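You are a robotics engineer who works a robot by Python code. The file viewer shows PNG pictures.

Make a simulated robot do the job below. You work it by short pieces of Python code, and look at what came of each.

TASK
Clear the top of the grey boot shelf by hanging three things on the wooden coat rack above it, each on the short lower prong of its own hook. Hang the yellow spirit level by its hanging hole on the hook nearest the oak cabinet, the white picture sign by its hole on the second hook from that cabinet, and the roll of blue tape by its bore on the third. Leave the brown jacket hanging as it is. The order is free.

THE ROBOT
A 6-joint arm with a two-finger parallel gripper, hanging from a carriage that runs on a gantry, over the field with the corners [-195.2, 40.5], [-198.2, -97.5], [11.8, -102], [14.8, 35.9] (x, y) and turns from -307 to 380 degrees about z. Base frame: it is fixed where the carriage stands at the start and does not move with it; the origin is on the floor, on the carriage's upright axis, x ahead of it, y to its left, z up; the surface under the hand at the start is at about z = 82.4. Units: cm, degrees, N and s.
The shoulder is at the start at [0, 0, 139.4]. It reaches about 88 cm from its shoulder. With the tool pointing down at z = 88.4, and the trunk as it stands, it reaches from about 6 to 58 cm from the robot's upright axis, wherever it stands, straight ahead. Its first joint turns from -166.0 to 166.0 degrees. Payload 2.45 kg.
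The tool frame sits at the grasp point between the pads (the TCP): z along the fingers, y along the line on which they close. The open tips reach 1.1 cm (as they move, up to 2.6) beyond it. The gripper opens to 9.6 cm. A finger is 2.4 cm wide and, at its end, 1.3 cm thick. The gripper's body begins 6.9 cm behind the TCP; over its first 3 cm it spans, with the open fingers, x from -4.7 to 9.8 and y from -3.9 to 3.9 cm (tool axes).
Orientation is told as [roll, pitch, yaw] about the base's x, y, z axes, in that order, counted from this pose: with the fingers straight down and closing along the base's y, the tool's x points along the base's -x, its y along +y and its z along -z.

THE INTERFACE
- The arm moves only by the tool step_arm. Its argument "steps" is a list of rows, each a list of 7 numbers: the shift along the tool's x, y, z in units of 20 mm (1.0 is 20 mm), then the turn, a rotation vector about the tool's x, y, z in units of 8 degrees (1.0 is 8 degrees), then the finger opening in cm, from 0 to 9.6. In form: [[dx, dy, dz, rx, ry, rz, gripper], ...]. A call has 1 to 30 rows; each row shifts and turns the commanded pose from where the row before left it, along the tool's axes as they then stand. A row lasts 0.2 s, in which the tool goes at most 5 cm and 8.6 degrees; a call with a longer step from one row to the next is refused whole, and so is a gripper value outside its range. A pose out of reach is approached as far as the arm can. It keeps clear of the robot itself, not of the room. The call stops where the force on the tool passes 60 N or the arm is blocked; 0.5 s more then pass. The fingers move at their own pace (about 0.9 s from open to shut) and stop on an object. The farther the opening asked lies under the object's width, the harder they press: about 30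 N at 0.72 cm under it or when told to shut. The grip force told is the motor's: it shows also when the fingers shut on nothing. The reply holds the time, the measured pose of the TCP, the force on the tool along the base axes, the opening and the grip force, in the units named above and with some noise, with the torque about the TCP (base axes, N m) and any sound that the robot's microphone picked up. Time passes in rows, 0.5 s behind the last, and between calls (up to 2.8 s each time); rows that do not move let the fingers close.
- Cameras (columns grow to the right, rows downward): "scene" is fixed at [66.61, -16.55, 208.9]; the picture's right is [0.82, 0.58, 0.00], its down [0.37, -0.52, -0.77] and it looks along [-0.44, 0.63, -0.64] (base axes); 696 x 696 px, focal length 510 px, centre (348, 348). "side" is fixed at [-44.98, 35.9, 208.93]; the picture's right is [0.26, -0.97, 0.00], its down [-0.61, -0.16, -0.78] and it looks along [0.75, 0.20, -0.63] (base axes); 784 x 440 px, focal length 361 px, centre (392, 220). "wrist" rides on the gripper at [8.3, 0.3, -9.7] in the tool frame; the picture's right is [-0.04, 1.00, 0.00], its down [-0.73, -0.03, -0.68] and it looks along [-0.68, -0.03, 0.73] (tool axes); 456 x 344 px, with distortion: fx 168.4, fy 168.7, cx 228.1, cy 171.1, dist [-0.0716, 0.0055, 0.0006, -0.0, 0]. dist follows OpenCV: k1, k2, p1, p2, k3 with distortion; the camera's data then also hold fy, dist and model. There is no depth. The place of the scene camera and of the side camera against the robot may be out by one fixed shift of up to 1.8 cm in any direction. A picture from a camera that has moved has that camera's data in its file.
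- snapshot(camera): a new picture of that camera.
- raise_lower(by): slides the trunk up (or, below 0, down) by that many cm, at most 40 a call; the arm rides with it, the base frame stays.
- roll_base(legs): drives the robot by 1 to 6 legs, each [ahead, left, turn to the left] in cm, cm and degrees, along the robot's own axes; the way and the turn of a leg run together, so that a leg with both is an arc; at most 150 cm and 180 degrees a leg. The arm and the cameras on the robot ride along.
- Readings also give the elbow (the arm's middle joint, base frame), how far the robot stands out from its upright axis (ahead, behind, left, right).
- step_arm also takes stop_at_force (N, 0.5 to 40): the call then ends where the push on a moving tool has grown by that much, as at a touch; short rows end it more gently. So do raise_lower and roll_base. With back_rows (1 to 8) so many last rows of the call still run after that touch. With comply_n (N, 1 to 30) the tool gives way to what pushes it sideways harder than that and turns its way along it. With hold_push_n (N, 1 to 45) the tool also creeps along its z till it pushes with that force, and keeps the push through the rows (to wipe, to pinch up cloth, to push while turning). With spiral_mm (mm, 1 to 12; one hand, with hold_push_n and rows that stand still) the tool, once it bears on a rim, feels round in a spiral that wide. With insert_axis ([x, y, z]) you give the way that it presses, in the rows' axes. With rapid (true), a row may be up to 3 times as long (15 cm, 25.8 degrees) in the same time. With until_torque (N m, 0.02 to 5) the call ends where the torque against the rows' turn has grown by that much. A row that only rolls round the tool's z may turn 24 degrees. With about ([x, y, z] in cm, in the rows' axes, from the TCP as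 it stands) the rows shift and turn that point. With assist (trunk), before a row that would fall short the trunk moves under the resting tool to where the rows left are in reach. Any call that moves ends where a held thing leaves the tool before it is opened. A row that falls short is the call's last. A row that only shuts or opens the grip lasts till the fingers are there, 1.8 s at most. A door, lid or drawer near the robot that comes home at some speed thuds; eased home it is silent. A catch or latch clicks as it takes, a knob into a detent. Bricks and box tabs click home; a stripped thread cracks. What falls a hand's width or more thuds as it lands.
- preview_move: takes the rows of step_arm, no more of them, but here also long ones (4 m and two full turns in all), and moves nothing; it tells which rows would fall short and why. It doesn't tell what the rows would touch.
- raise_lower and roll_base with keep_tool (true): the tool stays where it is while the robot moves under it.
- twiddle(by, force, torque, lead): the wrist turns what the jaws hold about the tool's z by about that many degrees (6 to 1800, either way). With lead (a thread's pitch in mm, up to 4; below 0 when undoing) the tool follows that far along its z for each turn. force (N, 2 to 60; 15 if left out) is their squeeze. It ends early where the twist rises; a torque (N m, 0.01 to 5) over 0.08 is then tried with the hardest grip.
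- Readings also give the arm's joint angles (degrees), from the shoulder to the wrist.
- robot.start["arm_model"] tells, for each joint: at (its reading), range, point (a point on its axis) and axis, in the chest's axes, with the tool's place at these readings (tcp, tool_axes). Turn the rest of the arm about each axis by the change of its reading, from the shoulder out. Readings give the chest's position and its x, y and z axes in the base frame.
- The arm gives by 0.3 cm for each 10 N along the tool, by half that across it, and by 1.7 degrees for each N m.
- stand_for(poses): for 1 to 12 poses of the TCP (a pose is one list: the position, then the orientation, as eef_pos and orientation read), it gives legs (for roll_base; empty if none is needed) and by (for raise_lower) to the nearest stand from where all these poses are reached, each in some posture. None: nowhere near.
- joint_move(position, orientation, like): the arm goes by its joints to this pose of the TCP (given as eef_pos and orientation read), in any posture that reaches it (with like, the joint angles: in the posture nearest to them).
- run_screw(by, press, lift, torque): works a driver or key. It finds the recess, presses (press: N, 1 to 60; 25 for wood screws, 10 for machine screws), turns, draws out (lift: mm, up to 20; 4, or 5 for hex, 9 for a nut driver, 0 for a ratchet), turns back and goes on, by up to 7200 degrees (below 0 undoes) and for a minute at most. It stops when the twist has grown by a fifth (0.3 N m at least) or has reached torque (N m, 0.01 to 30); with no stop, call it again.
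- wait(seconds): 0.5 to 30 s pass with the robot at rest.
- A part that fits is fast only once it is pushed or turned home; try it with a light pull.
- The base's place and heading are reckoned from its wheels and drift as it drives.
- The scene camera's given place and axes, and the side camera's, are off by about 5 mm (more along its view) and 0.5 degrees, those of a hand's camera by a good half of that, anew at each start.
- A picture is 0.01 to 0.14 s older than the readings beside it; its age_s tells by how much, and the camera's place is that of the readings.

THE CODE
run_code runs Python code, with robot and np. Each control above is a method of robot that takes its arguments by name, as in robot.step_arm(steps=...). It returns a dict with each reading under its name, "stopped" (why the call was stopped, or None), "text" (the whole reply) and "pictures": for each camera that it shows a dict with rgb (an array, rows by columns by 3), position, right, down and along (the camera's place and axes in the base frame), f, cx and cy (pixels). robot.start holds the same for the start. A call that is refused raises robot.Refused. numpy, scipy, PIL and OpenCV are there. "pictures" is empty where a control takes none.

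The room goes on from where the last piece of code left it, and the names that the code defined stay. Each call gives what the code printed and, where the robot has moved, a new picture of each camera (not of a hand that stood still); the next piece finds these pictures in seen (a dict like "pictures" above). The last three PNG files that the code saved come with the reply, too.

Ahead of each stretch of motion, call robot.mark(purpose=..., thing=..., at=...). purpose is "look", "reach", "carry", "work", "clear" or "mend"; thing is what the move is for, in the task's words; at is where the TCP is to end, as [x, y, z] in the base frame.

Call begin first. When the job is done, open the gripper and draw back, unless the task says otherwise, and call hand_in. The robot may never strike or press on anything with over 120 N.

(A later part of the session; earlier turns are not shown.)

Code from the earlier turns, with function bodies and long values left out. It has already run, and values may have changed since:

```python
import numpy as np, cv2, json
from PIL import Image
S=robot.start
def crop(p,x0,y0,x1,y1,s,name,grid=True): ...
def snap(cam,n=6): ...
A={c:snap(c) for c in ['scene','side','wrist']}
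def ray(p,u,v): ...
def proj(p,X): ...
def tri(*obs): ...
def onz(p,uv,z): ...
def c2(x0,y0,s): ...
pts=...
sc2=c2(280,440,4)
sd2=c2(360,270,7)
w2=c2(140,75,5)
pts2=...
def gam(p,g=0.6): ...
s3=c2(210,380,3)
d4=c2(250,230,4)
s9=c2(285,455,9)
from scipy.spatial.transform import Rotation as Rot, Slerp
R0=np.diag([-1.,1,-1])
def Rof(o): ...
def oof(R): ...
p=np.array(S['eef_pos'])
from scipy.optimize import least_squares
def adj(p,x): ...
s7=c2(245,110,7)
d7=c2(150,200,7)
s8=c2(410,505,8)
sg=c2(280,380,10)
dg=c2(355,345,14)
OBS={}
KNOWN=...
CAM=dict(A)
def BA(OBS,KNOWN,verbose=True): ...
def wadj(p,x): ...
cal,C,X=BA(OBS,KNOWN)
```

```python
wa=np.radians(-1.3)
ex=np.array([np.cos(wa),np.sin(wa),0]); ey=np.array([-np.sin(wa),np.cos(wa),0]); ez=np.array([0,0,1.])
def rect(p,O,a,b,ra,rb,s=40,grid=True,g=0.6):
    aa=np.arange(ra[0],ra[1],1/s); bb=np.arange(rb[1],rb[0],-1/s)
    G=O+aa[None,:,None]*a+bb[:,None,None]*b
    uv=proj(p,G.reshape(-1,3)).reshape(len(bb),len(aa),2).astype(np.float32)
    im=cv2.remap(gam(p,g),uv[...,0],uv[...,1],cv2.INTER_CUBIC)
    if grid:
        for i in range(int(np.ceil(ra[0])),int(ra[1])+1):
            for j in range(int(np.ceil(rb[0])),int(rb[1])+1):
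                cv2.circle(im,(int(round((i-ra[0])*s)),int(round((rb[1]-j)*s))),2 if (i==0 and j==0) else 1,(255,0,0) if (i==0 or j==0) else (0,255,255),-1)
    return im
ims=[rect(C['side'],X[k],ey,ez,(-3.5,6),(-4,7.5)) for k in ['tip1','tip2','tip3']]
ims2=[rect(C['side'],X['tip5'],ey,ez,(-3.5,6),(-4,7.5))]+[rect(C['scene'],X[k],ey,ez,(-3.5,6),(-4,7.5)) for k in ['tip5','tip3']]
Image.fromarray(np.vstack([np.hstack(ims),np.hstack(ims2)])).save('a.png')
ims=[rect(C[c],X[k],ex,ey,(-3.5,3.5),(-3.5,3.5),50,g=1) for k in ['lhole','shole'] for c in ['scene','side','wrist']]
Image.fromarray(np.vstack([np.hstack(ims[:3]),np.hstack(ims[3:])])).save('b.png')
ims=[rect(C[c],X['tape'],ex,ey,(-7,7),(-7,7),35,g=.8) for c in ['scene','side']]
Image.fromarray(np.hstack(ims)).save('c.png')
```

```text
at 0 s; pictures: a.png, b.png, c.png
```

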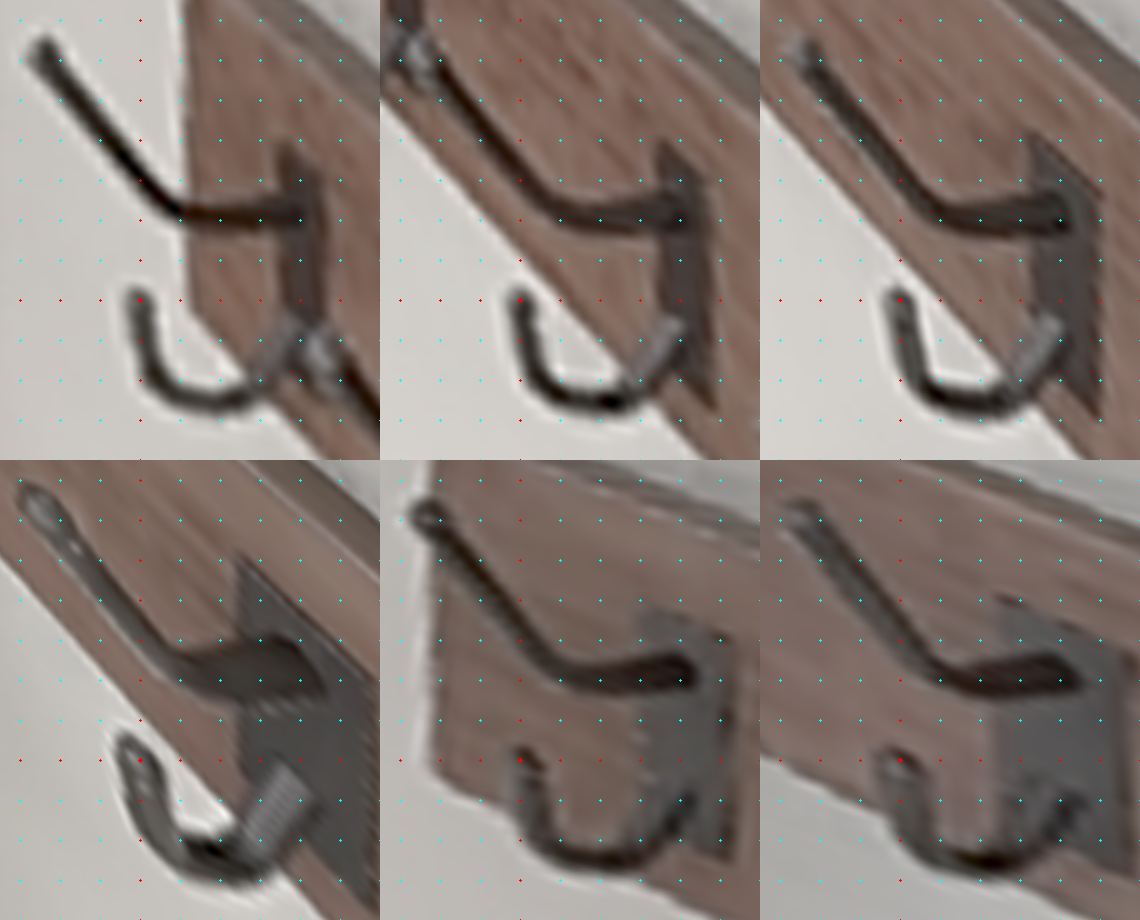

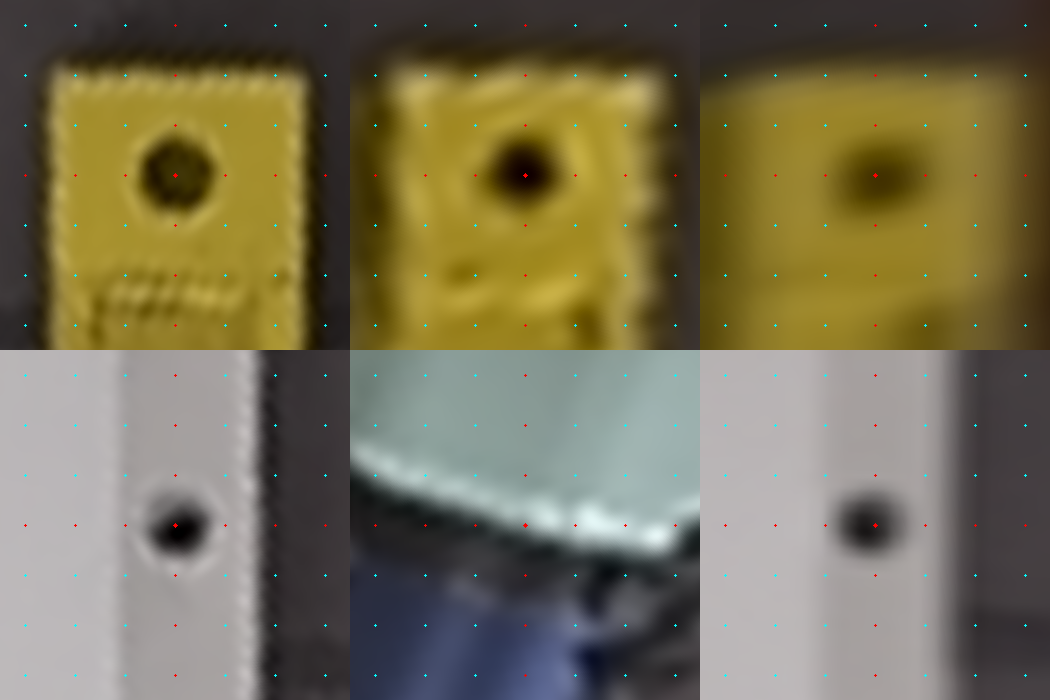

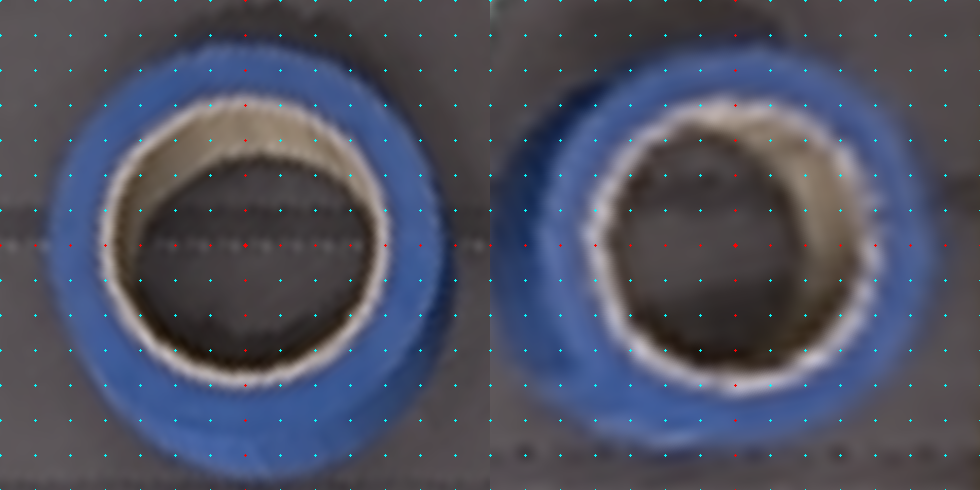

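```python
A2={c:snap(c,24) for c in ['scene','side']}
for c in A2: C[c]['rgb']=A2[c]['rgb']
LOW=np.array([(0,0),(0.3,-1.7),(0.8,-2.3),(1.6,-2.55),(2.5,-2.45),(3.0,-1.9),(3.95,-0.6)]); rl=.29
UP=np.array([(4,2.25),(1.9,2.05),(1.0,2.25),(-2.45,6.2)]); ru=.34
def zoom(p,ctr,hw,hh,s,g=.6,interp=cv2.INTER_CUBIC):
    x0=int(round(ctr[0]-hw));y0=int(round(ctr[1]-hh))
    M=np.array([[s,0,(-x0+.5)*s-.5],[0,s,(-y0+.5)*s-.5]],float)
    im=cv2.warpAffine(gam(p,g),M,(int(2*hw*s),int(2*hh*s)),flags=interp)
    return im,(lambda P:(proj(p,P)-[x0,y0]+.5)*s-.5),(x0,y0)
def sil(im,f,p,P,r,s,col):
    m=np.zeros(im.shape[:2],np.uint8)
    for a,b in zip(P[:-1],P[1:]):
        for t in np.linspace(0,1,30):
            q=a+(b-a)*t; d=q-p['position']; d/=np.linalg.norm(d); u=np.cross(d,[.1,.2,1]);u/=np.linalg.norm(u);v=np.cross(d,u)
            an=np.linspace(0,2*np.pi,24)[:,None]
            cv2.fillPoly(m,[np.round(f(q+r*(np.cos(an)*u+np.sin(an)*v))).astype(np.int32)],1)
    cv2.drawContours(im,cv2.findContours(m,cv2.RETR_LIST,cv2.CHAIN_APPROX_NONE)[0],-1,col,1)
def h3(T,P): return T+P[:,:1]*ey+P[:,1:]*ez
def hookview(p,T,hw=20,s=13,draw=True,interp=cv2.INTER_CUBIC):
    im,f,o=zoom(p,proj(p,T+1.2*ey+.5*ez)[0],hw,hw,s,interp=interp)
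    if draw: sil(im,f,p,h3(T,LOW),rl,s,(0,255,0)); sil(im,f,p,h3(T,UP),ru,s,(0,255,255))
    return im
for n,L in zip('abc',[[('side','tip5'),('side','tip3')],[('side','tip2'),('side','tip1')],[('scene','tip5'),('scene','tip3')]]):
    Image.fromarray(np.vstack([np.hstack([hookview(C[c],X[k],draw=d) for d in (False,True)]) for c,k in L])).save(n+'.png')
```

```text
at 0 s; pictures: a.png, b.png, c.png
```

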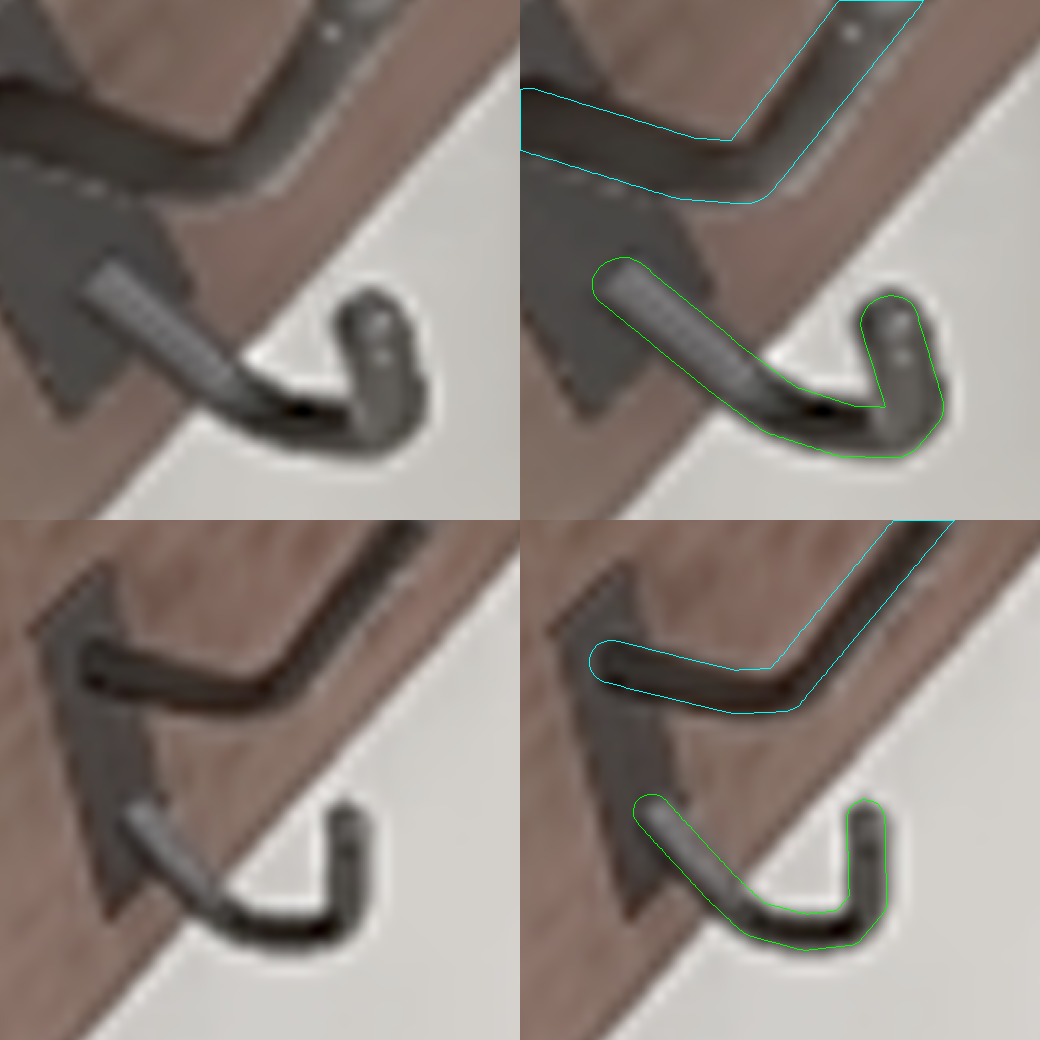

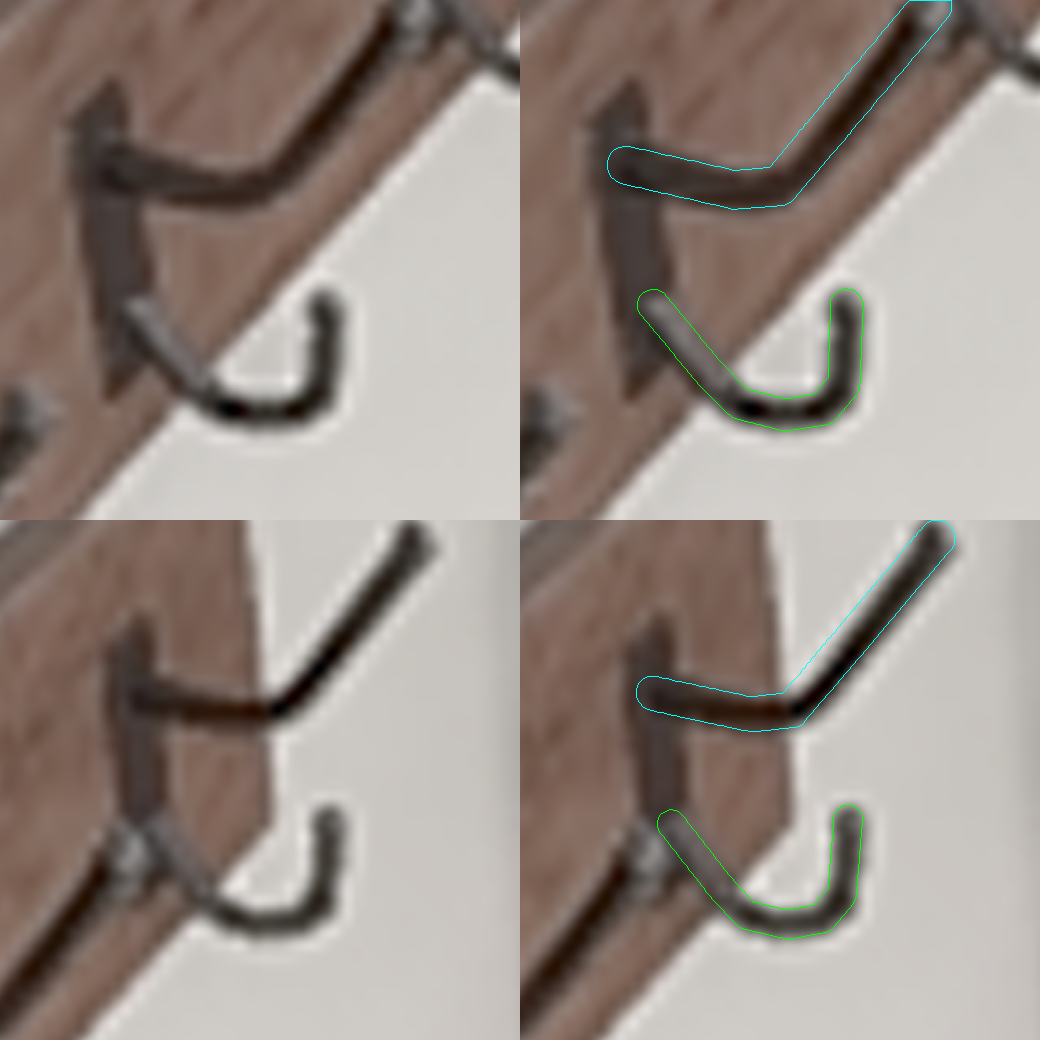

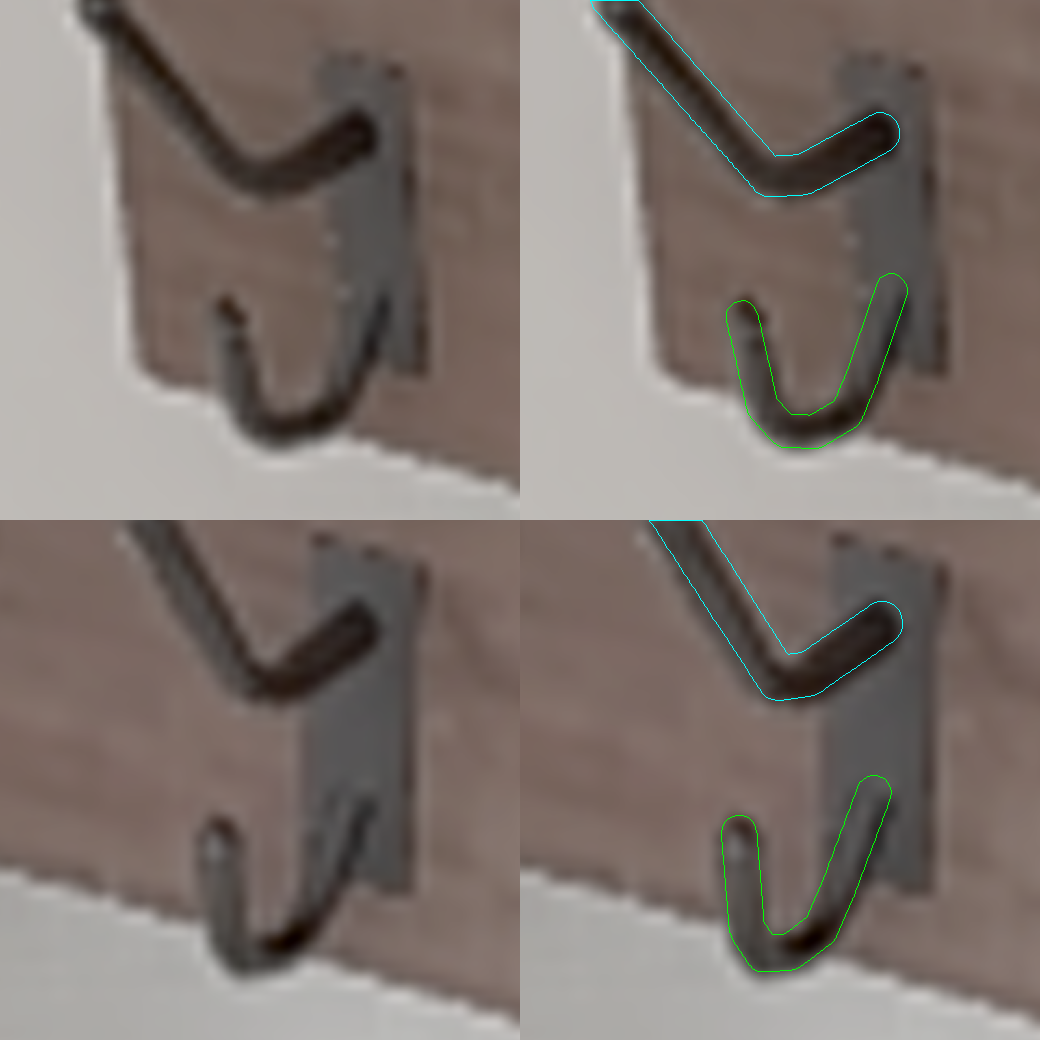

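```python
import time, heapq
from scipy import ndimage as ndi
def dens(P,st=.12): return np.vstack([a+(b-a)*np.linspace(0,1,int(np.linalg.norm(b-a)/st)+2)[:,None] for a,b in zip(P[:-1],P[1:])])
# section frame: origin hole centre at mid thickness; u = up along the thing, n = toward wall (back). tilt al: top leans to the wall
def clear(y,z,al,rects,parts=False):
    a=np.radians(al); s,c=np.sin(a),np.cos(a); out=[]
    for P,r in ((dens(LOW),rl),(dens(UP),ru)):
        d=np.full(np.broadcast(y,z,a).shape,9.)
        for py,pz in P:
            u=(py-y)*s+(pz-z)*c; n=(py-y)*c-(pz-z)*s
            for u0,u1,t in rects:
                du=np.maximum(u0-u,u-u1); dn=np.abs(n)-t/2
                d=np.minimum(d,np.hypot(np.maximum(du,0),np.maximum(dn,0))+np.minimum(np.maximum(du,dn),0)-r)
        out.append(d)
    u0,u1,t=rects[0]; out.append(4.05-(y+u1*s+t/2*c)+0*z)
    return out if parts else np.minimum(np.minimum(out[0],out[1]),out[2])
SEC={'level':[(.77,2.15,2.0),(-29,-.77,2.0)],'sign':[(.62,1.65,.9),(-20,-.62,.9)],'tape':[(0,1.85,2.4),(-9.45,-7.6,2.4)]}
ys=np.arange(-3.2,2.6,.06); zs=np.arange(-3.1,2,.06); als=np.arange(0,100.1,2.5)
GR={}
for k in SEC:
    t0=time.time()
    G=clear(ys[:,None,None],zs[None,:,None],als[None,None,:],SEC[k]); GR[k]=G
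    for amax in (30,40,50,55,60,65,70,75,80,90,100):
        lo,hi=-.25,.5; na=int(amax/2.5)+1
        goal=np.zeros(G[...,:na].shape,bool)
        if k=='tape': goal[np.ix_((ys>1.4),(zs<-.6)&(zs>-1.6),als[:na]<=10)]=1
        else: goal[np.ix_((ys>1.2),(zs<-2.1),als[:na]<=10)]=1
        for _ in range(8):
            m=(lo+hi)/2; L,_n=ndi.label(G[...,:na]>m,np.ones((3,3,3)))
            st=set(np.unique(L[0]))-{0}
            if st&set(np.unique(L[goal])): lo=m
            else: hi=m
        print(k,amax,round(lo,3),end=' | ')
    print(time.time()-t0)
```

```text
level 30 -0.25 | level 40 -0.153 | level 50 0.028 | level 55 0.09 | level 60 0.099 | level 65 0.099 | level 70 0.099 | level 75 0.099 | level 80 0.099 | level 90 0.099 | level 100 0.099 | 2.1242642402648926
sign 30 -0.244 | sign 40 -0.13 | sign 50 -0.004 | sign 55 0.058 | sign 60 0.11 | sign 65 0.166 | sign 70 0.219 | sign 75 0.228 | sign 80 0.228 | sign 90 0.228 | sign 100 0.228 | 2.072356700897217
tape 30 -0.03 | tape 40 -0.03 | tape 50 -0.03 | tape 55 -0.03 | tape 60 -0.03 | tape 65 -0.03 | tape 70 -0.03 | tape 75 -0.03 | tape 80 -0.03 | tape 90 -0.03 | tape 100 -0.03 | 2.297070264816284
at 0 s; pictures: none, as the robot has not moved
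```

```python
from scipy.sparse import coo_matrix
from scipy.sparse.csgraph import dijkstra
def bestpath(G,start,goal,amax,cmin):
    G=G[...,:int(amax/2.5)+1]; ok=G>cmin; idx=-np.ones(G.shape,int); idx[ok]=np.arange(ok.sum()); I=np.argwhere(ok)
    w=1+30*np.exp(-(np.minimum(G,.6)-cmin)/.08)
    rr,cc,vv=[],[],[]
    for d in [(a,b,c) for a in(-1,0,1) for b in(-1,0,1) for c in(-1,0,1) if (a,b,c)>(0,0,0)]:
        J=I+d; m=((J>=0)&(J<G.shape)).all(1); a=I[m];b=J[m]; m=ok[tuple(b.T)];a=a[m];b=b[m]
        rr.append(idx[tuple(a.T)]);cc.append(idx[tuple(b.T)]);vv.append(np.linalg.norm(d)*(w[tuple(a.T)]+w[tuple(b.T)]))
    M=coo_matrix((np.concatenate(vv),(np.concatenate(rr),np.concatenate(cc))),shape=(len(I),)*2).tocsr()
    W=np.c_[ys[I[:,0]],zs[I[:,1]],als[I[:,2]]]
    near=lambda q:np.argmin(np.linalg.norm((W-q)*[1,1,.1],axis=1))
    s,g=near(start),near(goal); _,pr=dijkstra(M,False,s,return_predecessors=True); P=[g]
    while P[-1]!=s: P.append(pr[P[-1]])
    return W[P[::-1]]
def draw2(q,rects,s=30):
    im=np.full((9*s,9*s,3),255,np.uint8); f=lambda P:np.round((np.atleast_2d(P)*[1,-1]+[4.5,4.3])*s).astype(np.int32)
    y,z,al=q;a=np.radians(al);u=np.array([np.sin(a),np.cos(a)]);n=np.array([np.cos(a),-np.sin(a)])
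    for u0,u1,t in rects: cv2.fillPoly(im,[f([np.array([y,z])+uu*u+nn*n for uu,nn in[(u0,-t/2),(u0,t/2),(u1,t/2),(u1,-t/2)]])],(220,190,40))
    cv2.polylines(im,[f(LOW)],False,(0,0,0),int(2*rl*s));cv2.polylines(im,[f(UP)],False,(0,0,0),int(2*ru*s));cv2.polylines(im,[f([(4.05,5),(4.05,-4)])],False,(0,0,0),1)
    cv2.putText(im,'%.2f %.2f %.0f c=%.2f'%(y,z,al,clear(y,z,al,rects)),(3,262),0,.45,(200,0,0),1); return im
PATH={'level':bestpath(GR['level'],(-3,-.3,55),(1.7,-2.55,0),65,.03),'sign':bestpath(GR['sign'],(-2.6,.2,70),(1.7,-2.55,0),75,.1),'tape':bestpath(GR['tape'],(-2.2,1.2,25),(1.75,-1.3,0),50,-.06)}
for n,k in zip('abc',PATH):
    P=PATH[k]; ii=np.linspace(0,len(P)-1,16).astype(int)
    ims=[draw2(P[i],SEC[k]) for i in ii]
    Image.fromarray(np.vstack([np.hstack(ims[i:i+4]) for i in range(0,16,4)])).save(n+'.png')
```

```text
at 0 s; pictures: a.png, b.png, c.png
```

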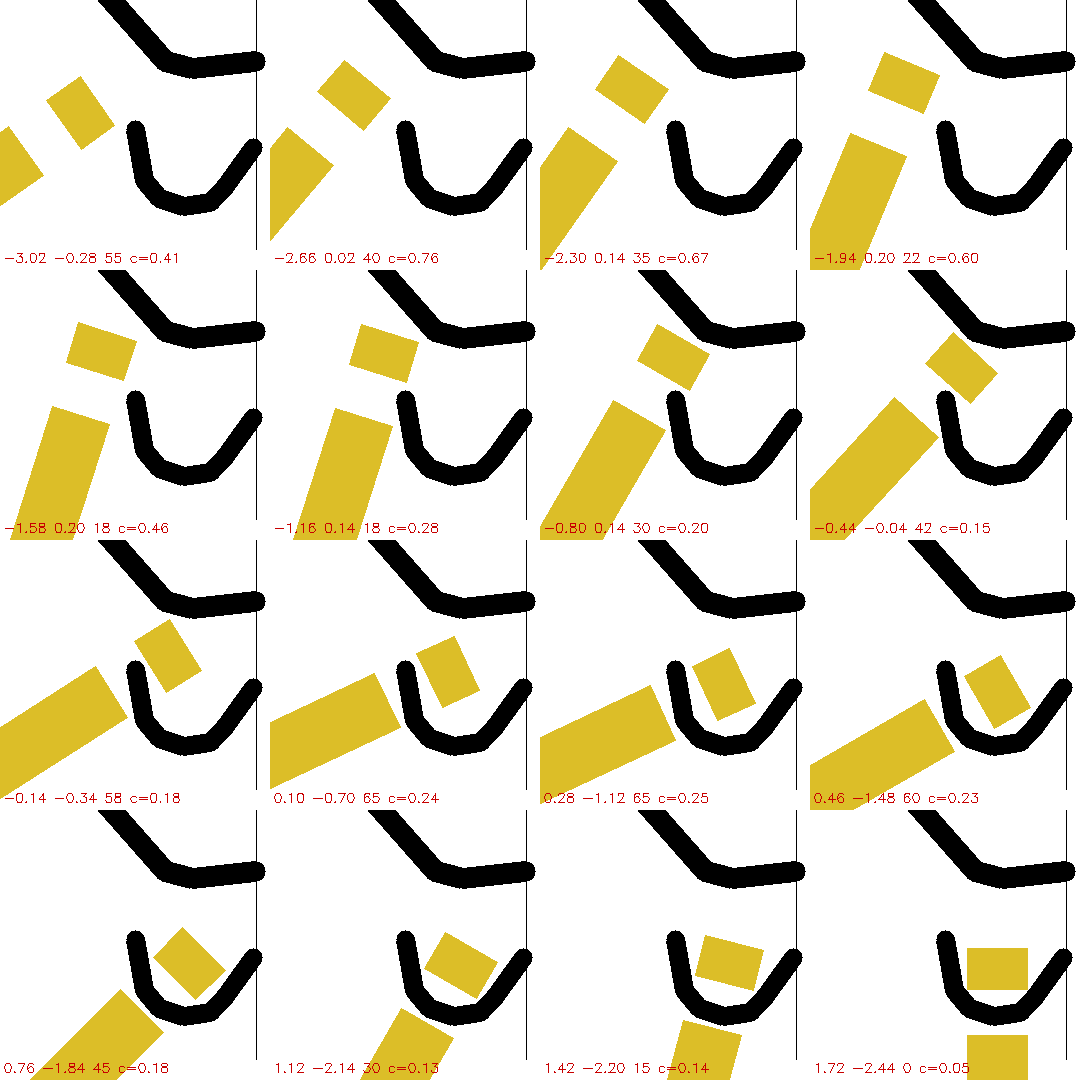

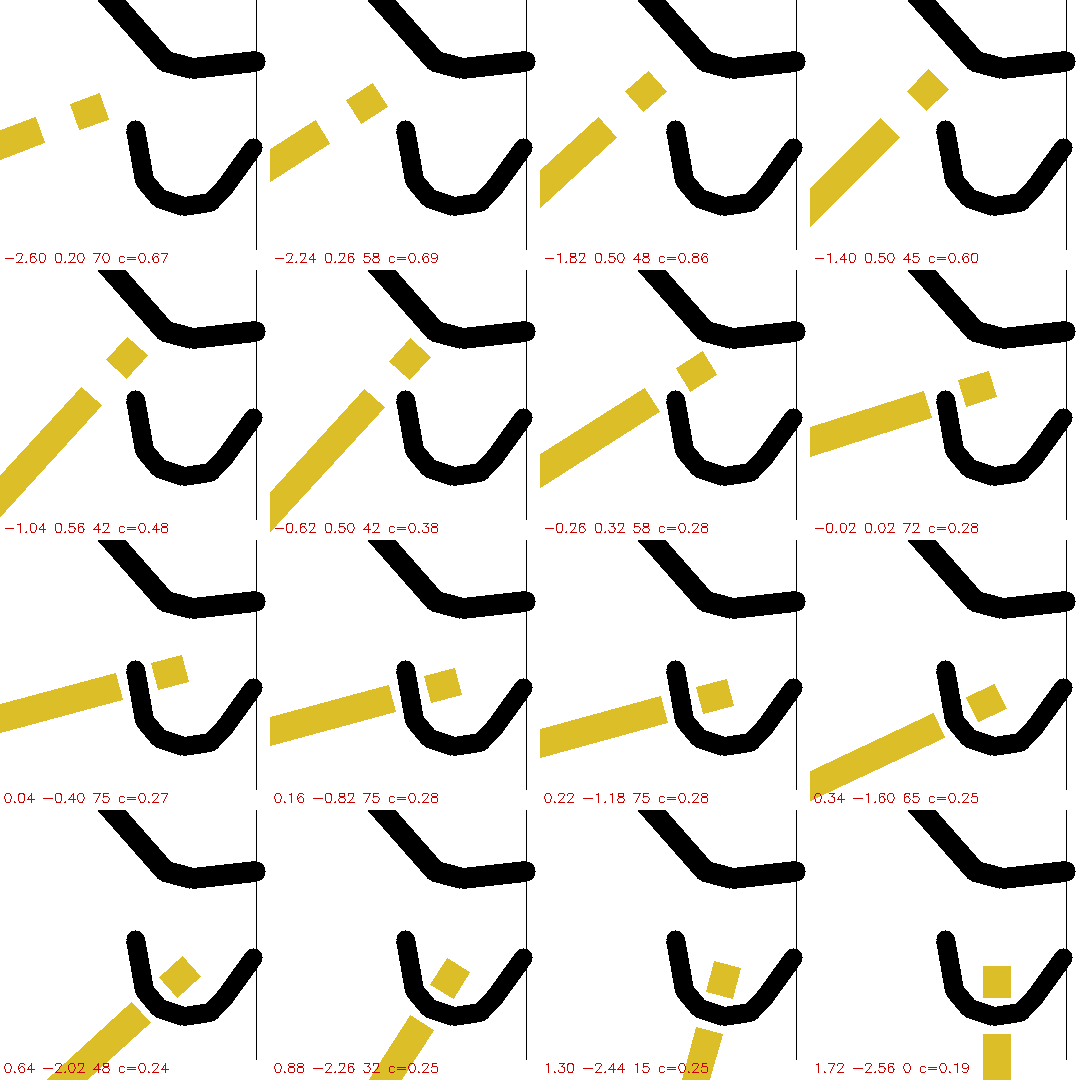

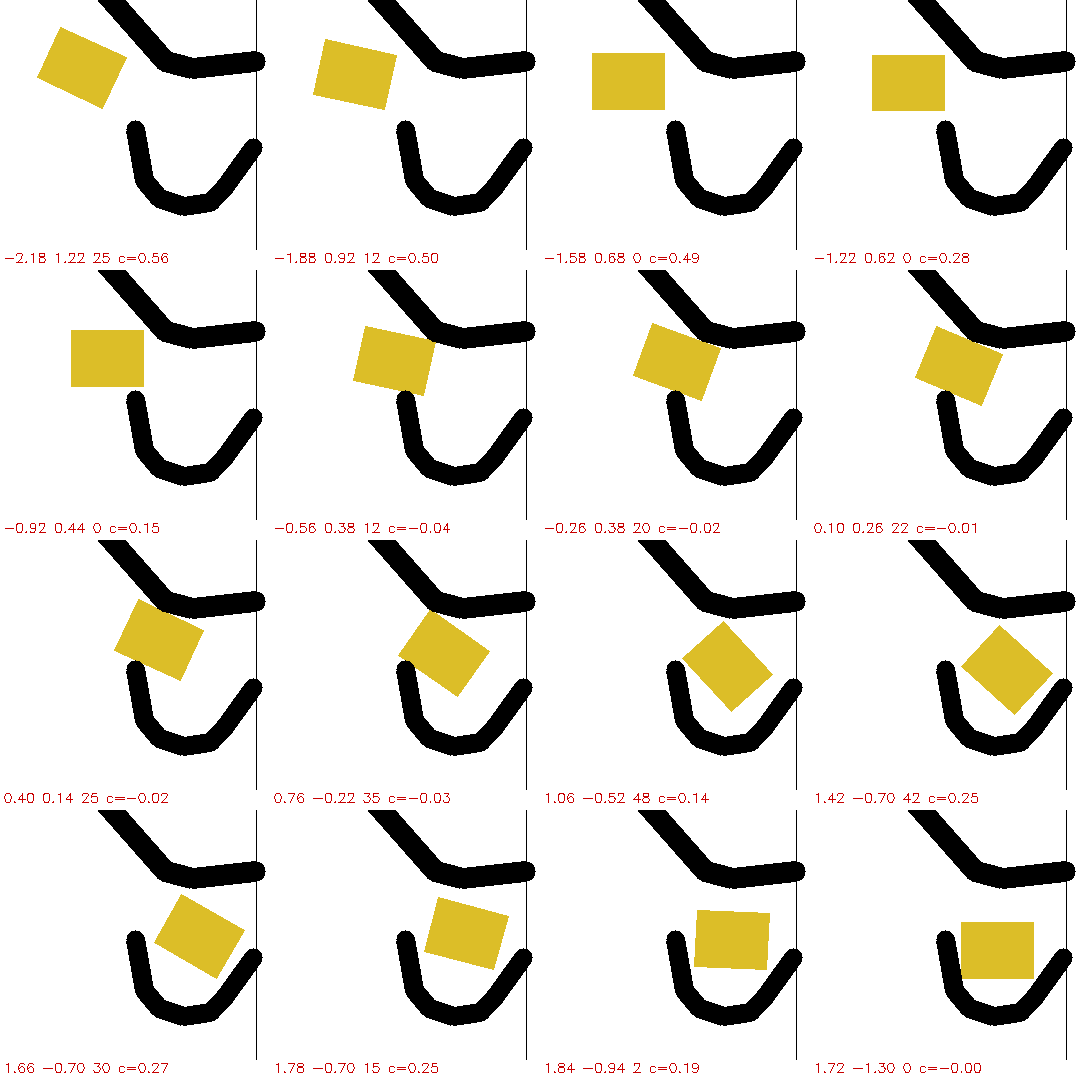

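```python
AM=S['arm_model']; JA=np.array(AM['at']); JR=np.array(AM['range']); JP=np.array(AM['point']); JX=np.array(AM['axis']); ACT=[0,1,3,4,5,6]
def fk(q,chest=(0,0,139.41),head=0,full=False):
    R=Rot.from_euler('z',head,degrees=True).as_matrix(); t=np.array(chest,float); P=[];AX=[]
    for i in ACT:
        P.append(R@JP[i]+t); AX.append(R@JX[i]/np.linalg.norm(JX[i]))
        Ri=Rot.from_rotvec(JX[i]/np.linalg.norm(JX[i])*np.radians(q[i]-JA[i])).as_matrix()
        t=t+R@(JP[i]-Ri@JP[i]); R=R@Ri
    p=R@np.array(AM['tcp'])+t
    return (p,R@R0,np.array(P),np.array(AX)) if full else (p,R@R0)
def ik(p,R,q,chest=(0,0,139.41),head=0,it=60):
    q=np.array(q,float)
    for _ in range(it):
        pc,Rc,P,AX=fk(q,chest,head,True); e=np.r_[p-pc,20*Rot.from_matrix(R@Rc.T).as_rotvec()]
        if np.linalg.norm(e)<.005: break
        J=np.vstack([np.cross(AX,pc-P).T,20*AX.T]); d=np.degrees(np.linalg.solve(J.T@J+.3*np.eye(6),J.T@e))
        q[ACT]+=d*min(1,12/np.abs(d).max()); q=np.clip(q,JR[:,0],JR[:,1])
    return q,np.linalg.norm(e)
Rz=lambda a:Rot.from_euler('z',a,degrees=True).as_matrix()
Rx=lambda a:Rot.from_euler('x',a,degrees=True).as_matrix()
Ry=lambda a:Rot.from_euler('y',a,degrees=True).as_matrix()
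from scipy.interpolate import PchipInterpolator
from scipy.spatial.transform import RotationSpline
def spline(W,v=3.5,w=7.,ease=True):
    P=np.array([a[0] for a in W],float); Rs=Rot.from_matrix([a[1] for a in W])
    cost=lambda P,Rs:np.maximum(np.linalg.norm(np.diff(P,axis=0),axis=1)/v,np.degrees((Rs[1:]*Rs[:-1].inv()).magnitude())/w)
    t=np.r_[0,np.cumsum(cost(P,Rs)+1e-4)]; fp=PchipInterpolator(t,P); fr=RotationSpline(t,Rs)
    tt=np.linspace(0,t[-1],600); L=np.r_[0,np.cumsum(cost(fp(tt),fr(tt))+1e-9)]
    n=max(1,int(np.ceil(L[-1])))
    while True:
        sp=np.minimum(1,np.minimum(np.arange(1,n+1),np.arange(n,0,-1))/3) if ease else np.ones(n)
        if sp.sum()>=L[-1]: break
        n+=1
    ti=np.interp(np.cumsum(sp)/sp.sum()*L[-1],L,tt)
    return list(zip(fp(ti),fr(ti).as_matrix()))
def rows_of(start,path,g):
    p,R=start; out=[]; g=np.broadcast_to(g,len(path))
    for (q,Q),gi in zip(path,g):
        out.append([float(x) for x in np.r_[R.T@(q-p)/2,np.degrees(Rot.from_matrix(R.T@Q).as_rotvec())/8,gi]]); p,R=q,Q
    return out
def check(path,q,chest=(0,0,139.41),head=0,every=3):
    mx=0
    for i,(p,R) in enumerate(path):
        q2,e=ik(p,R,q,chest,head); dq=np.abs(q2-q).max(); q=q2; mx=max(mx,dq); P=fk(q,chest,head,True)[2]
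        if i%every==0 or i==len(path)-1 or e>.05: print(i,p.round(1),q[ACT].round(0),'err%.2f dq%.0f'%(e,dq),'elb',P[2].round(0),'wr',P[4].round(0))
    print('max dq',round(mx)); return q
last=S
def pose(r=None):
    r=r or last; return np.array(r['eef_pos']),Rof(r['orientation'])
# sign frame: origin centre, x to its top (hole), y to far edge, z face normal
for k,uv in dict(s1=s9(401,96),s2=s9(90,428),s3=s9(947,435),s4=s9(657,808)).items(): print(k,onz(C['scene'],uv,83.33))
for k in ['s1','s2','s3','s4']: print(k,onz(C['wrist'],pts2[k][2],83.33),onz(C['wrist'],pts2[k][2],82.4))
w25=c2(0,0,2.5)
print('edge',[onz(C['wrist'],w25(*a),82.4) for a in [(225,5),(287,185),(367,395)]],onz(C['side'],d4(733,830),82.4),onz(C['scene'],s3(100,337),82.4))
print('jacket',tri((C['wrist'],w25(820,113)),(C['side'],d4(412,660))))
sc0=np.array([20.3,49.1,0]); th0=-1.3
def pushpose(c,th,gap=0,z=83.95,tilt=20):
    R=Rz(th)@Rx(tilt)@Rz(90)@R0
    corner=c+Rz(th)@np.array([-3.5,7.8+gap,0]); corner[2]=z
    return corner-R@np.array([1.2,0,1.1]),R
push=[];c=sc0.copy()
for i in range(20):
    th=th0+2*(i+.5); c=c+.47*(Rz(th-10)@np.array([0,-1,0])); push.append(pushpose(c,th0+2*(i+1),.2,82.62))
sc1=c;th1=th0+40; print(sc1,[ (sc1+Rz(th1)@np.array([a,b,0])) for a in(-10.8,10.8) for b in(-7.8,7.8)])
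pa=spline([pose(),pushpose(sc0,th0,1.5,87),pushpose(sc0,th0,1.2,84.2)])
q=check(pa,JA); q=check([pushpose(sc0,th0,1.2,82.62)]+push,q,every=5)
```

```text
s1 [ 9.62 57.17 83.33]
s2 [ 9.26 41.42 83.33]
s3 [31.24 56.65 83.33]
s4 [30.83 41.17 83.33]
s1 [ 9.58 57.09 83.33] [ 9.86 57.27 82.4 ]
s2 [ 9.28 41.62 83.33] [ 9.55 41.25 82.4 ]
s3 [31.19 56.67 83.33] [32.24 56.83 82.4 ]
s4 [30.66 41.03 83.33] [31.69 40.63 82.4 ]
edge [array([-2.18, 35.33, 82.4 ]), array([ 6.27, 35.02, 82.4 ]), array([22.15, 34.36, 82.4 ])] [ 3.85 34.87 82.4 ] [-5.46 35.88 82.4 ]
jacket (array([ 3.54, 59.98, 95.92]), array([1.23, 1.23]))
[21.69 40.    0.  ] [array([18.14, 27.16,  0.  ]), array([ 8.39, 39.33,  0.  ]), array([35.  , 40.66,  0.  ]), array([25.24, 52.84,  0.  ])]
0 [ 10.3  52.4 100. ] [ -79.   36.   78.   -0. -114.   77.] err0.00 dq2 elb [  5.  24. 113.] wr [ 10.  52. 122.]
3 [12.4 55.  99.5] [ -78.   39.   72.   -2. -107.   58.] err0.00 dq7 elb [  5.  24. 114.] wr [ 11.  53. 122.]
6 [14.1 56.8 98.4] [-77.  39.  70.  -2. -99.  38.] err0.00 dq7 elb [  6.  24. 114.] wr [ 12.  54. 120.]
9 [15.4 58.1 96.7] [-75.  38.  68.  -1. -92.  18.] err0.00 dq7 elb [  6.  24. 114.] wr [ 14.  53. 118.]
12 [16.5 58.9 93.6] [-73.  36.  64.   3. -82.  -3.] err0.00 dq7 elb [  7.  23. 113.] wr [ 16.  52. 115.]
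15 [17.  59.1 86.7] [-72.  37.  50.   6. -67. -18.] err0.00 dq5 elb [  7.  23. 113.] wr [ 17.  51. 108.]
16 [17.  58.9 85.6] [-72.  37.  47.   6. -65. -19.] err0.00 dq3 elb [  8.  23. 113.] wr [ 17.  51. 106.]
max dq 8
0 [17.  58.9 84.1] [-72.  38.  42.   7. -61. -19.] err0.00 dq5 elb [  8.  24. 114.] wr [ 17.  51. 105.]
5 [15.3 54.9 84.1] [-71.  28.  59.  10. -70. -30.] err0.00 dq2 elb [  7.  19. 110.] wr [ 16.  47. 105.]
10 [14.1 51.6 84.1] [-70.  23.  68.  13. -75. -41.] err0.00 dq2 elb [  6.  16. 108.] wr [ 17.  44. 105.]
15 [13.5 48.1 84.1] [-68.  18.  75.  16. -81. -52.] err0.00 dq2 elb [  5.  13. 107.] wr [ 17.  41. 105.]
20 [13.5 44.6 84.1] [-65.  14.  81.  18. -86. -64.] err0.00 dq2 elb [  5.  11. 106.] wr [ 18.  39. 105.]
max dq 8
at 0 s; pictures: none, as the robot has not moved
```

```python
LOG=[]
def show(r):
    print({k:r[k] for k in ['t','eef_pos','orientation','force','torque','gripper_width','grasp_force','joint angles','stopped'] if k in r})
    std=('t:','eef_pos','orientation','force','torque','gripper_width','grasp_force','joint angles','elbow','trunk','robot x','stands out','chest')
    ex_=[l for l in r['text'].split('\n') if not l.startswith(std)]
    if ex_: print('  ',ex_)
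def run(path,g,start=None,quiet=False,**kw):
    global last
    rows=rows_of(start or pose(),path,g)
    for i in range(0,len(rows),30):
        last=robot.step_arm(steps=rows[i:i+30],**kw); LOG.append(last)
        if not quiet: show(last)
        if last['stopped']: break
    return last
sc0=np.array([20.22,49.1,0]); th0=-1.2
goal=pushpose(sc0,th0,1.2,84.2)
pa=spline([pose(),pushpose(sc0,th0,1.5,87),goal])
print(robot.preview_move(steps=rows_of(pose(),pa,9.6))['text'])
robot.mark(purpose='reach',thing='white picture sign',at=goal[0].tolist())
run(pa,9.6); print(goal[0],oof(goal[1]))
```

```text
every row is in reach
{'t': 3.9, 'eef_pos': [17.01, 58.87, 85.74], 'orientation': [0.1, -19.7, 88.7], 'force': [0.3, 0.8, 1.4], 'torque': [0.0, 0.03, 0.02], 'gripper_width': 9.61, 'grasp_force': 0.0, 'joint angles': [-71.9, 37.3, 0.0, 46.7, 6.3, -65.2, -18.6], 'stopped': None}
   ["joints allow a turn about the tool's z of: [190.0, -150.0]"]
[16.92 58.92 85.64] [ -0.  -20.   88.8]
at 4 s; pictures: scene, wrist, side
```

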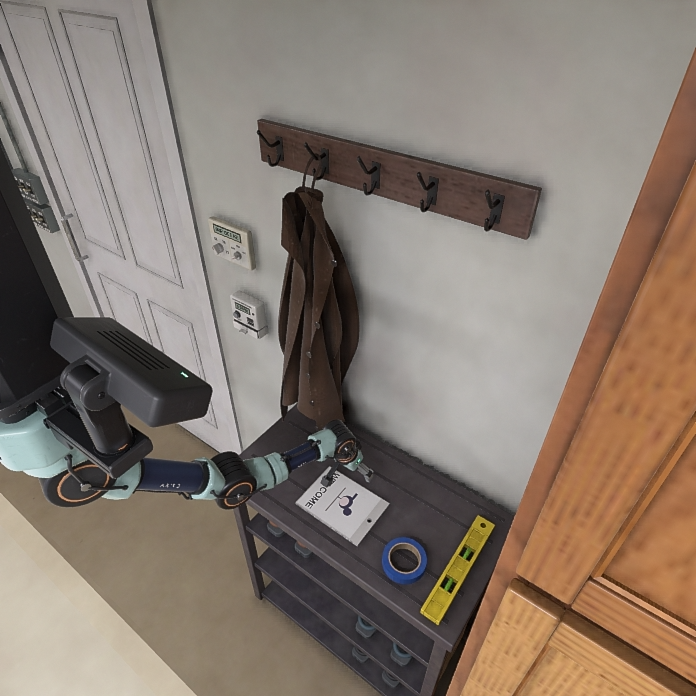

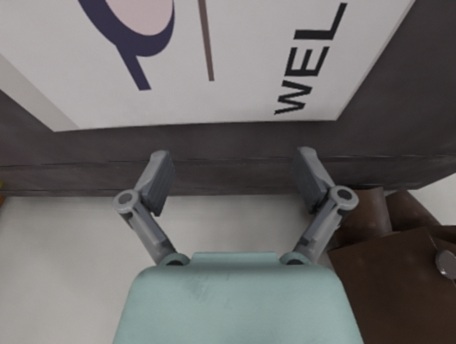

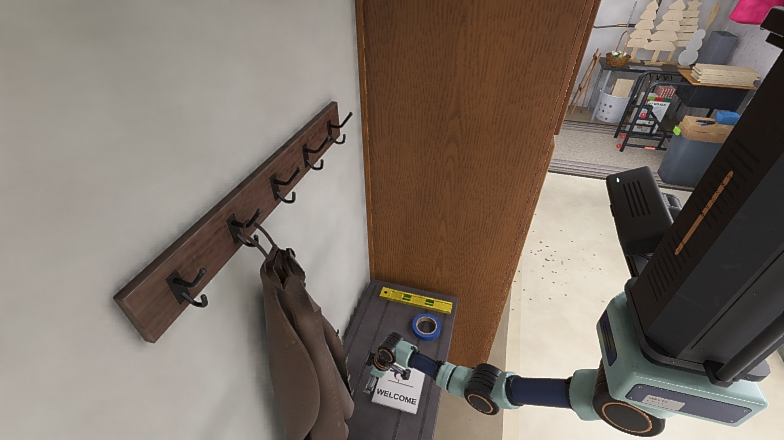

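```python
CAM['w1']=snap('wrist')
crop(CAM['w1'],30,40,230,160,5,'a.png'); crop(CAM['w1'],190,40,390,200,5,'b.png')
crop(gam(snap('scene')),290,400,400,520,8,'c.png')
w=wadj(CAM['w1'],cal[12:18])
for k in ['s1','s3','e1']: print(k,proj(w,X[k]))
```

```text
s1 [[326.99 125.21]]
s3 [[ 51.79 134.75]]
e1 [[204.44  83.41]]
at 4 s; pictures: a.png, b.png, c.png
```

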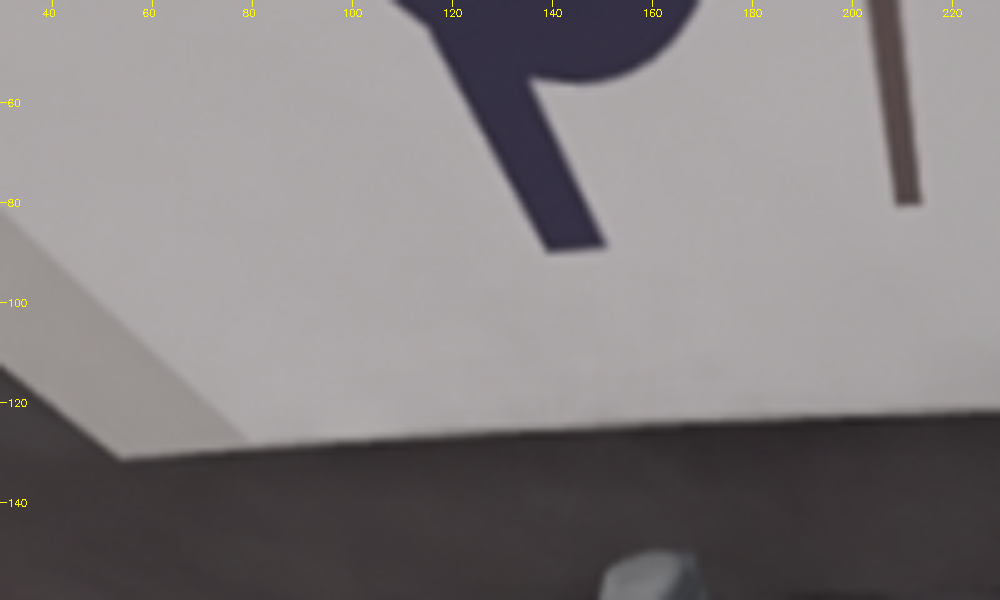

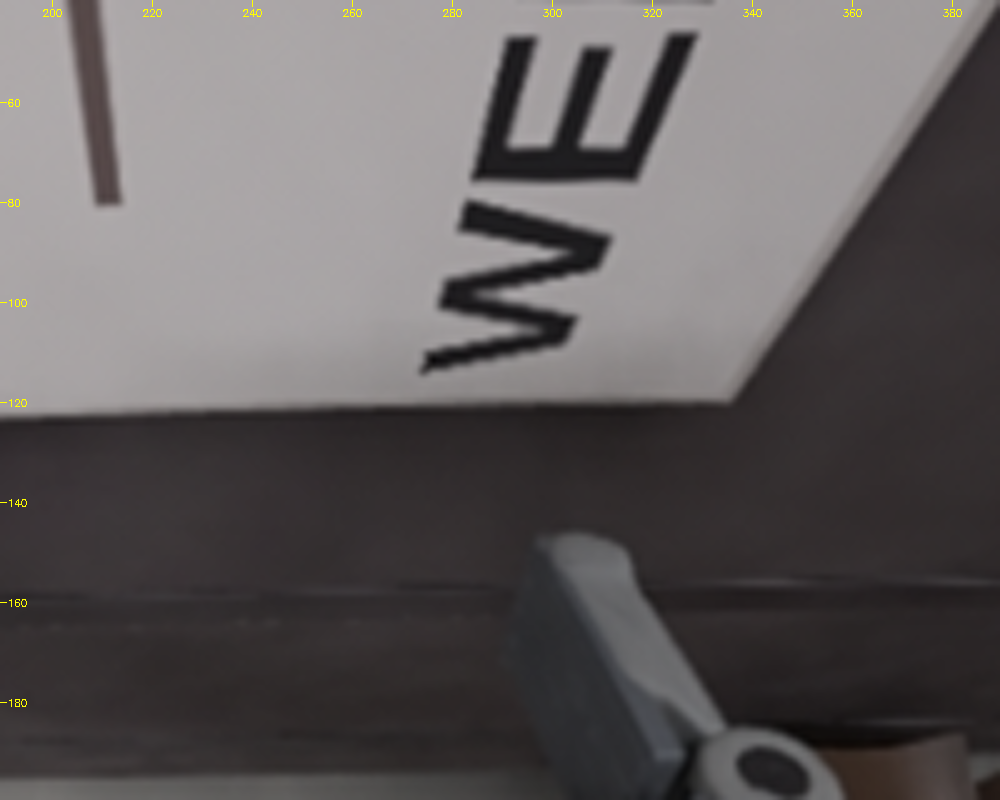

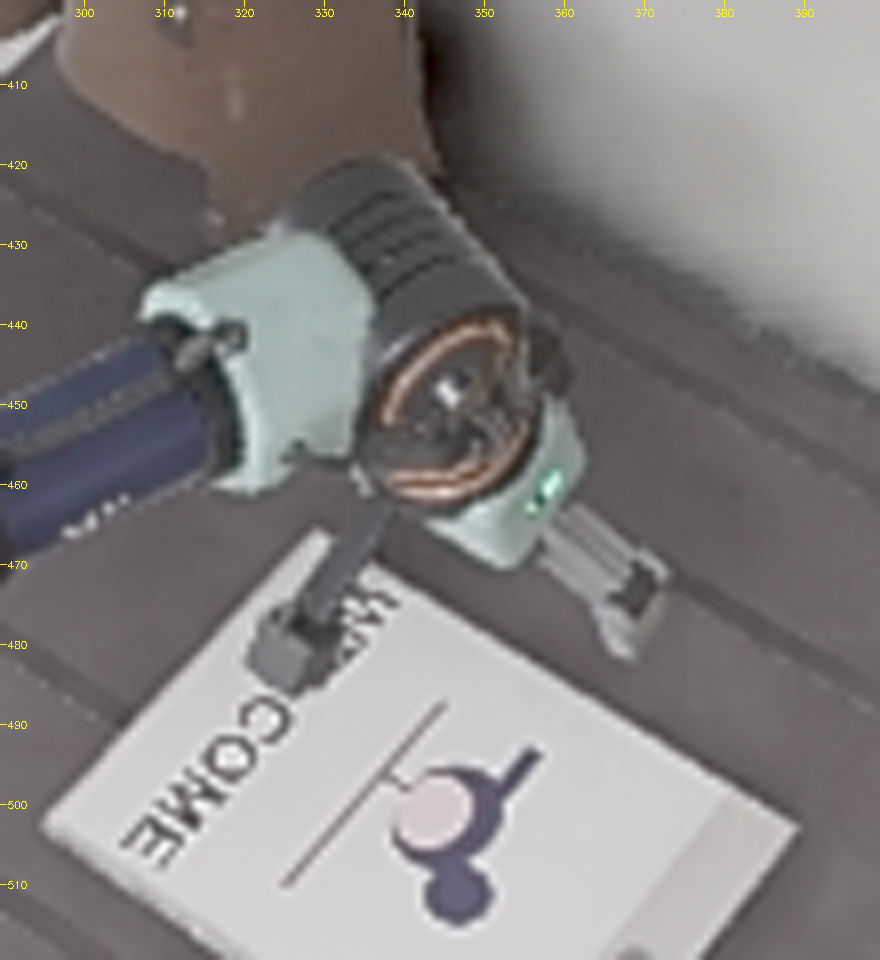

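```python
a5=c2(30,40,5); b5=c2(190,40,5)
OBS['s1']=[('scene',s9(401,96)),('wrist',w2(622,79)),('w1',b5(733,403))]
OBS['s3'].append(('w1',a5(120,461))); OBS['e1'].append(('w1',a5(909,206)))
OBS['tail']=[('scene',s9(648,349)),('wrist',w2(507,409)),('w1',a5(577,250))]
OBS['strip']=[('scene',s9(872,392)),('wrist',w2(570,525)),('w1',a5(256,448))]
cal,C,X=BA(OBS,KNOWN)
for c in A2: C[c]['rgb']=A2[c]['rgb']
ims=[rect(C[c],np.array([20.2,49.1,X['e1'][2]]),ex,ey,(-13,13),(-10,10),22,g=.8) for c in ['scene','side','wrist','w1']]
Image.fromarray(np.vstack([np.hstack(ims[:2]),np.hstack(ims[2:])])).save('a.png')
```

```text
[ 0.09 -0.03  0.18 -0.07 -0.17 -0.11  0.05 -0.04 -0.25  0.15  0.2  -0.29 -0.36 -0.25  0.07  0.18 -0.08 -0.2   1.47 -0.59 -0.56]
tip1 [ 38.64  69.87 165.75] [[-0.0, 0.1], [-0.0, -0.1]]
tip2 [ 24.71  70.19 165.76] [[0.1, -0.2], [0.1, 0.3]]
tip3 [ 10.82  70.58 165.75] [[0.0, -0.1], [0.0, 0.1]]
up1 [ 38.62  67.42 171.96] [[0.1, -0.1], [0.1, 0.1]]
up2 [ 24.71  67.72 171.93] [[0.1, -0.1], [0.1, 0.2]]
up3 [ 10.82  68.16 171.9 ] [[0.0, -0.0], [0.0, 0.0]]
cornerTF [ 45.6   73.99 171.55] [[-0.0, 0.1], [-0.1, -0.2]]
cornerBF [ 45.59  74.14 161.94] [[-0.1, 0.1], [-0.1, -0.2]]
tip5 [-17.13  71.32 165.63] [[-0.3, 0.4], [-0.2, -0.3]]
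up5 [-17.14  69.05 171.74] [[0.0, -0.1], [0.0, 0.0]]
up4 [ -3.19  68.68 171.81] [[-0.0, 0.0], [-0.0, -0.0]]
tip4 [ -3.09  71.01 165.58] [[0.0, -0.0], [0.0, 0.0]]
lhole [55.26 64.3  84.33] [[-0.1, 0.1], [0.2, 0.1], [0.3, 0.1]]
lc1 [57.94 66.39 84.39] [[0.2, -0.3], [-0.3, -0.0], [-0.9, -0.1]]
lc2 [57.16 35.2  84.24] [[0.1, -0.0], [0.1, 0.0], [-0.0, -0.0]]
tape [42.76 44.02 84.77] [[-0.3, 0.2], [0.1, 0.0], [0.4, 0.2]]
shole [29.22 48.45 83.38] [[-0.1, 0.1], [0.1, 0.1]]
e1 [17.89 53.32 83.46] [[-0.1, -0.2], [-0.2, -0.5], [0.2, 0.2], [0.1, -0.1]]
e2 [17.68 43.99 83.4 ] [[0.2, -0.1], [0.1, 0.1], [-0.1, -0.0]]
head [22.74 47.18 83.36] [[-0.3, 0.1], [0.1, -0.1], [0.2, 0.0]]
s3 [31.06 56.36 83.24] [[-0.0, 0.1], [0.1, -0.2], [-0.0, 0.0]]
s1 [ 9.53 56.76 83.41] [[-0.1, 0.1], [-0.2, -0.2], [-0.1, 0.1]]
shelfFR [61.64 33.46 82.39] [[-0.1, 0.1], [-0.2, -0.2]]
f1 [11.2  46.07 98.85] [[0.0, -0.0]]
f2 [ 8.7  45.93 99.11] [[0.5, 0.0], [0.1, 0.4]]
tail [21.72 53.52 83.45] [[-0.0, -0.2], [0.1, -0.1], [-0.1, -0.0]]
strip [28.4  56.31 83.31] [[0.2, 0.1], [-0.4, -0.0], [0.1, 0.1]]
at 4 s; pictures: a.png
```

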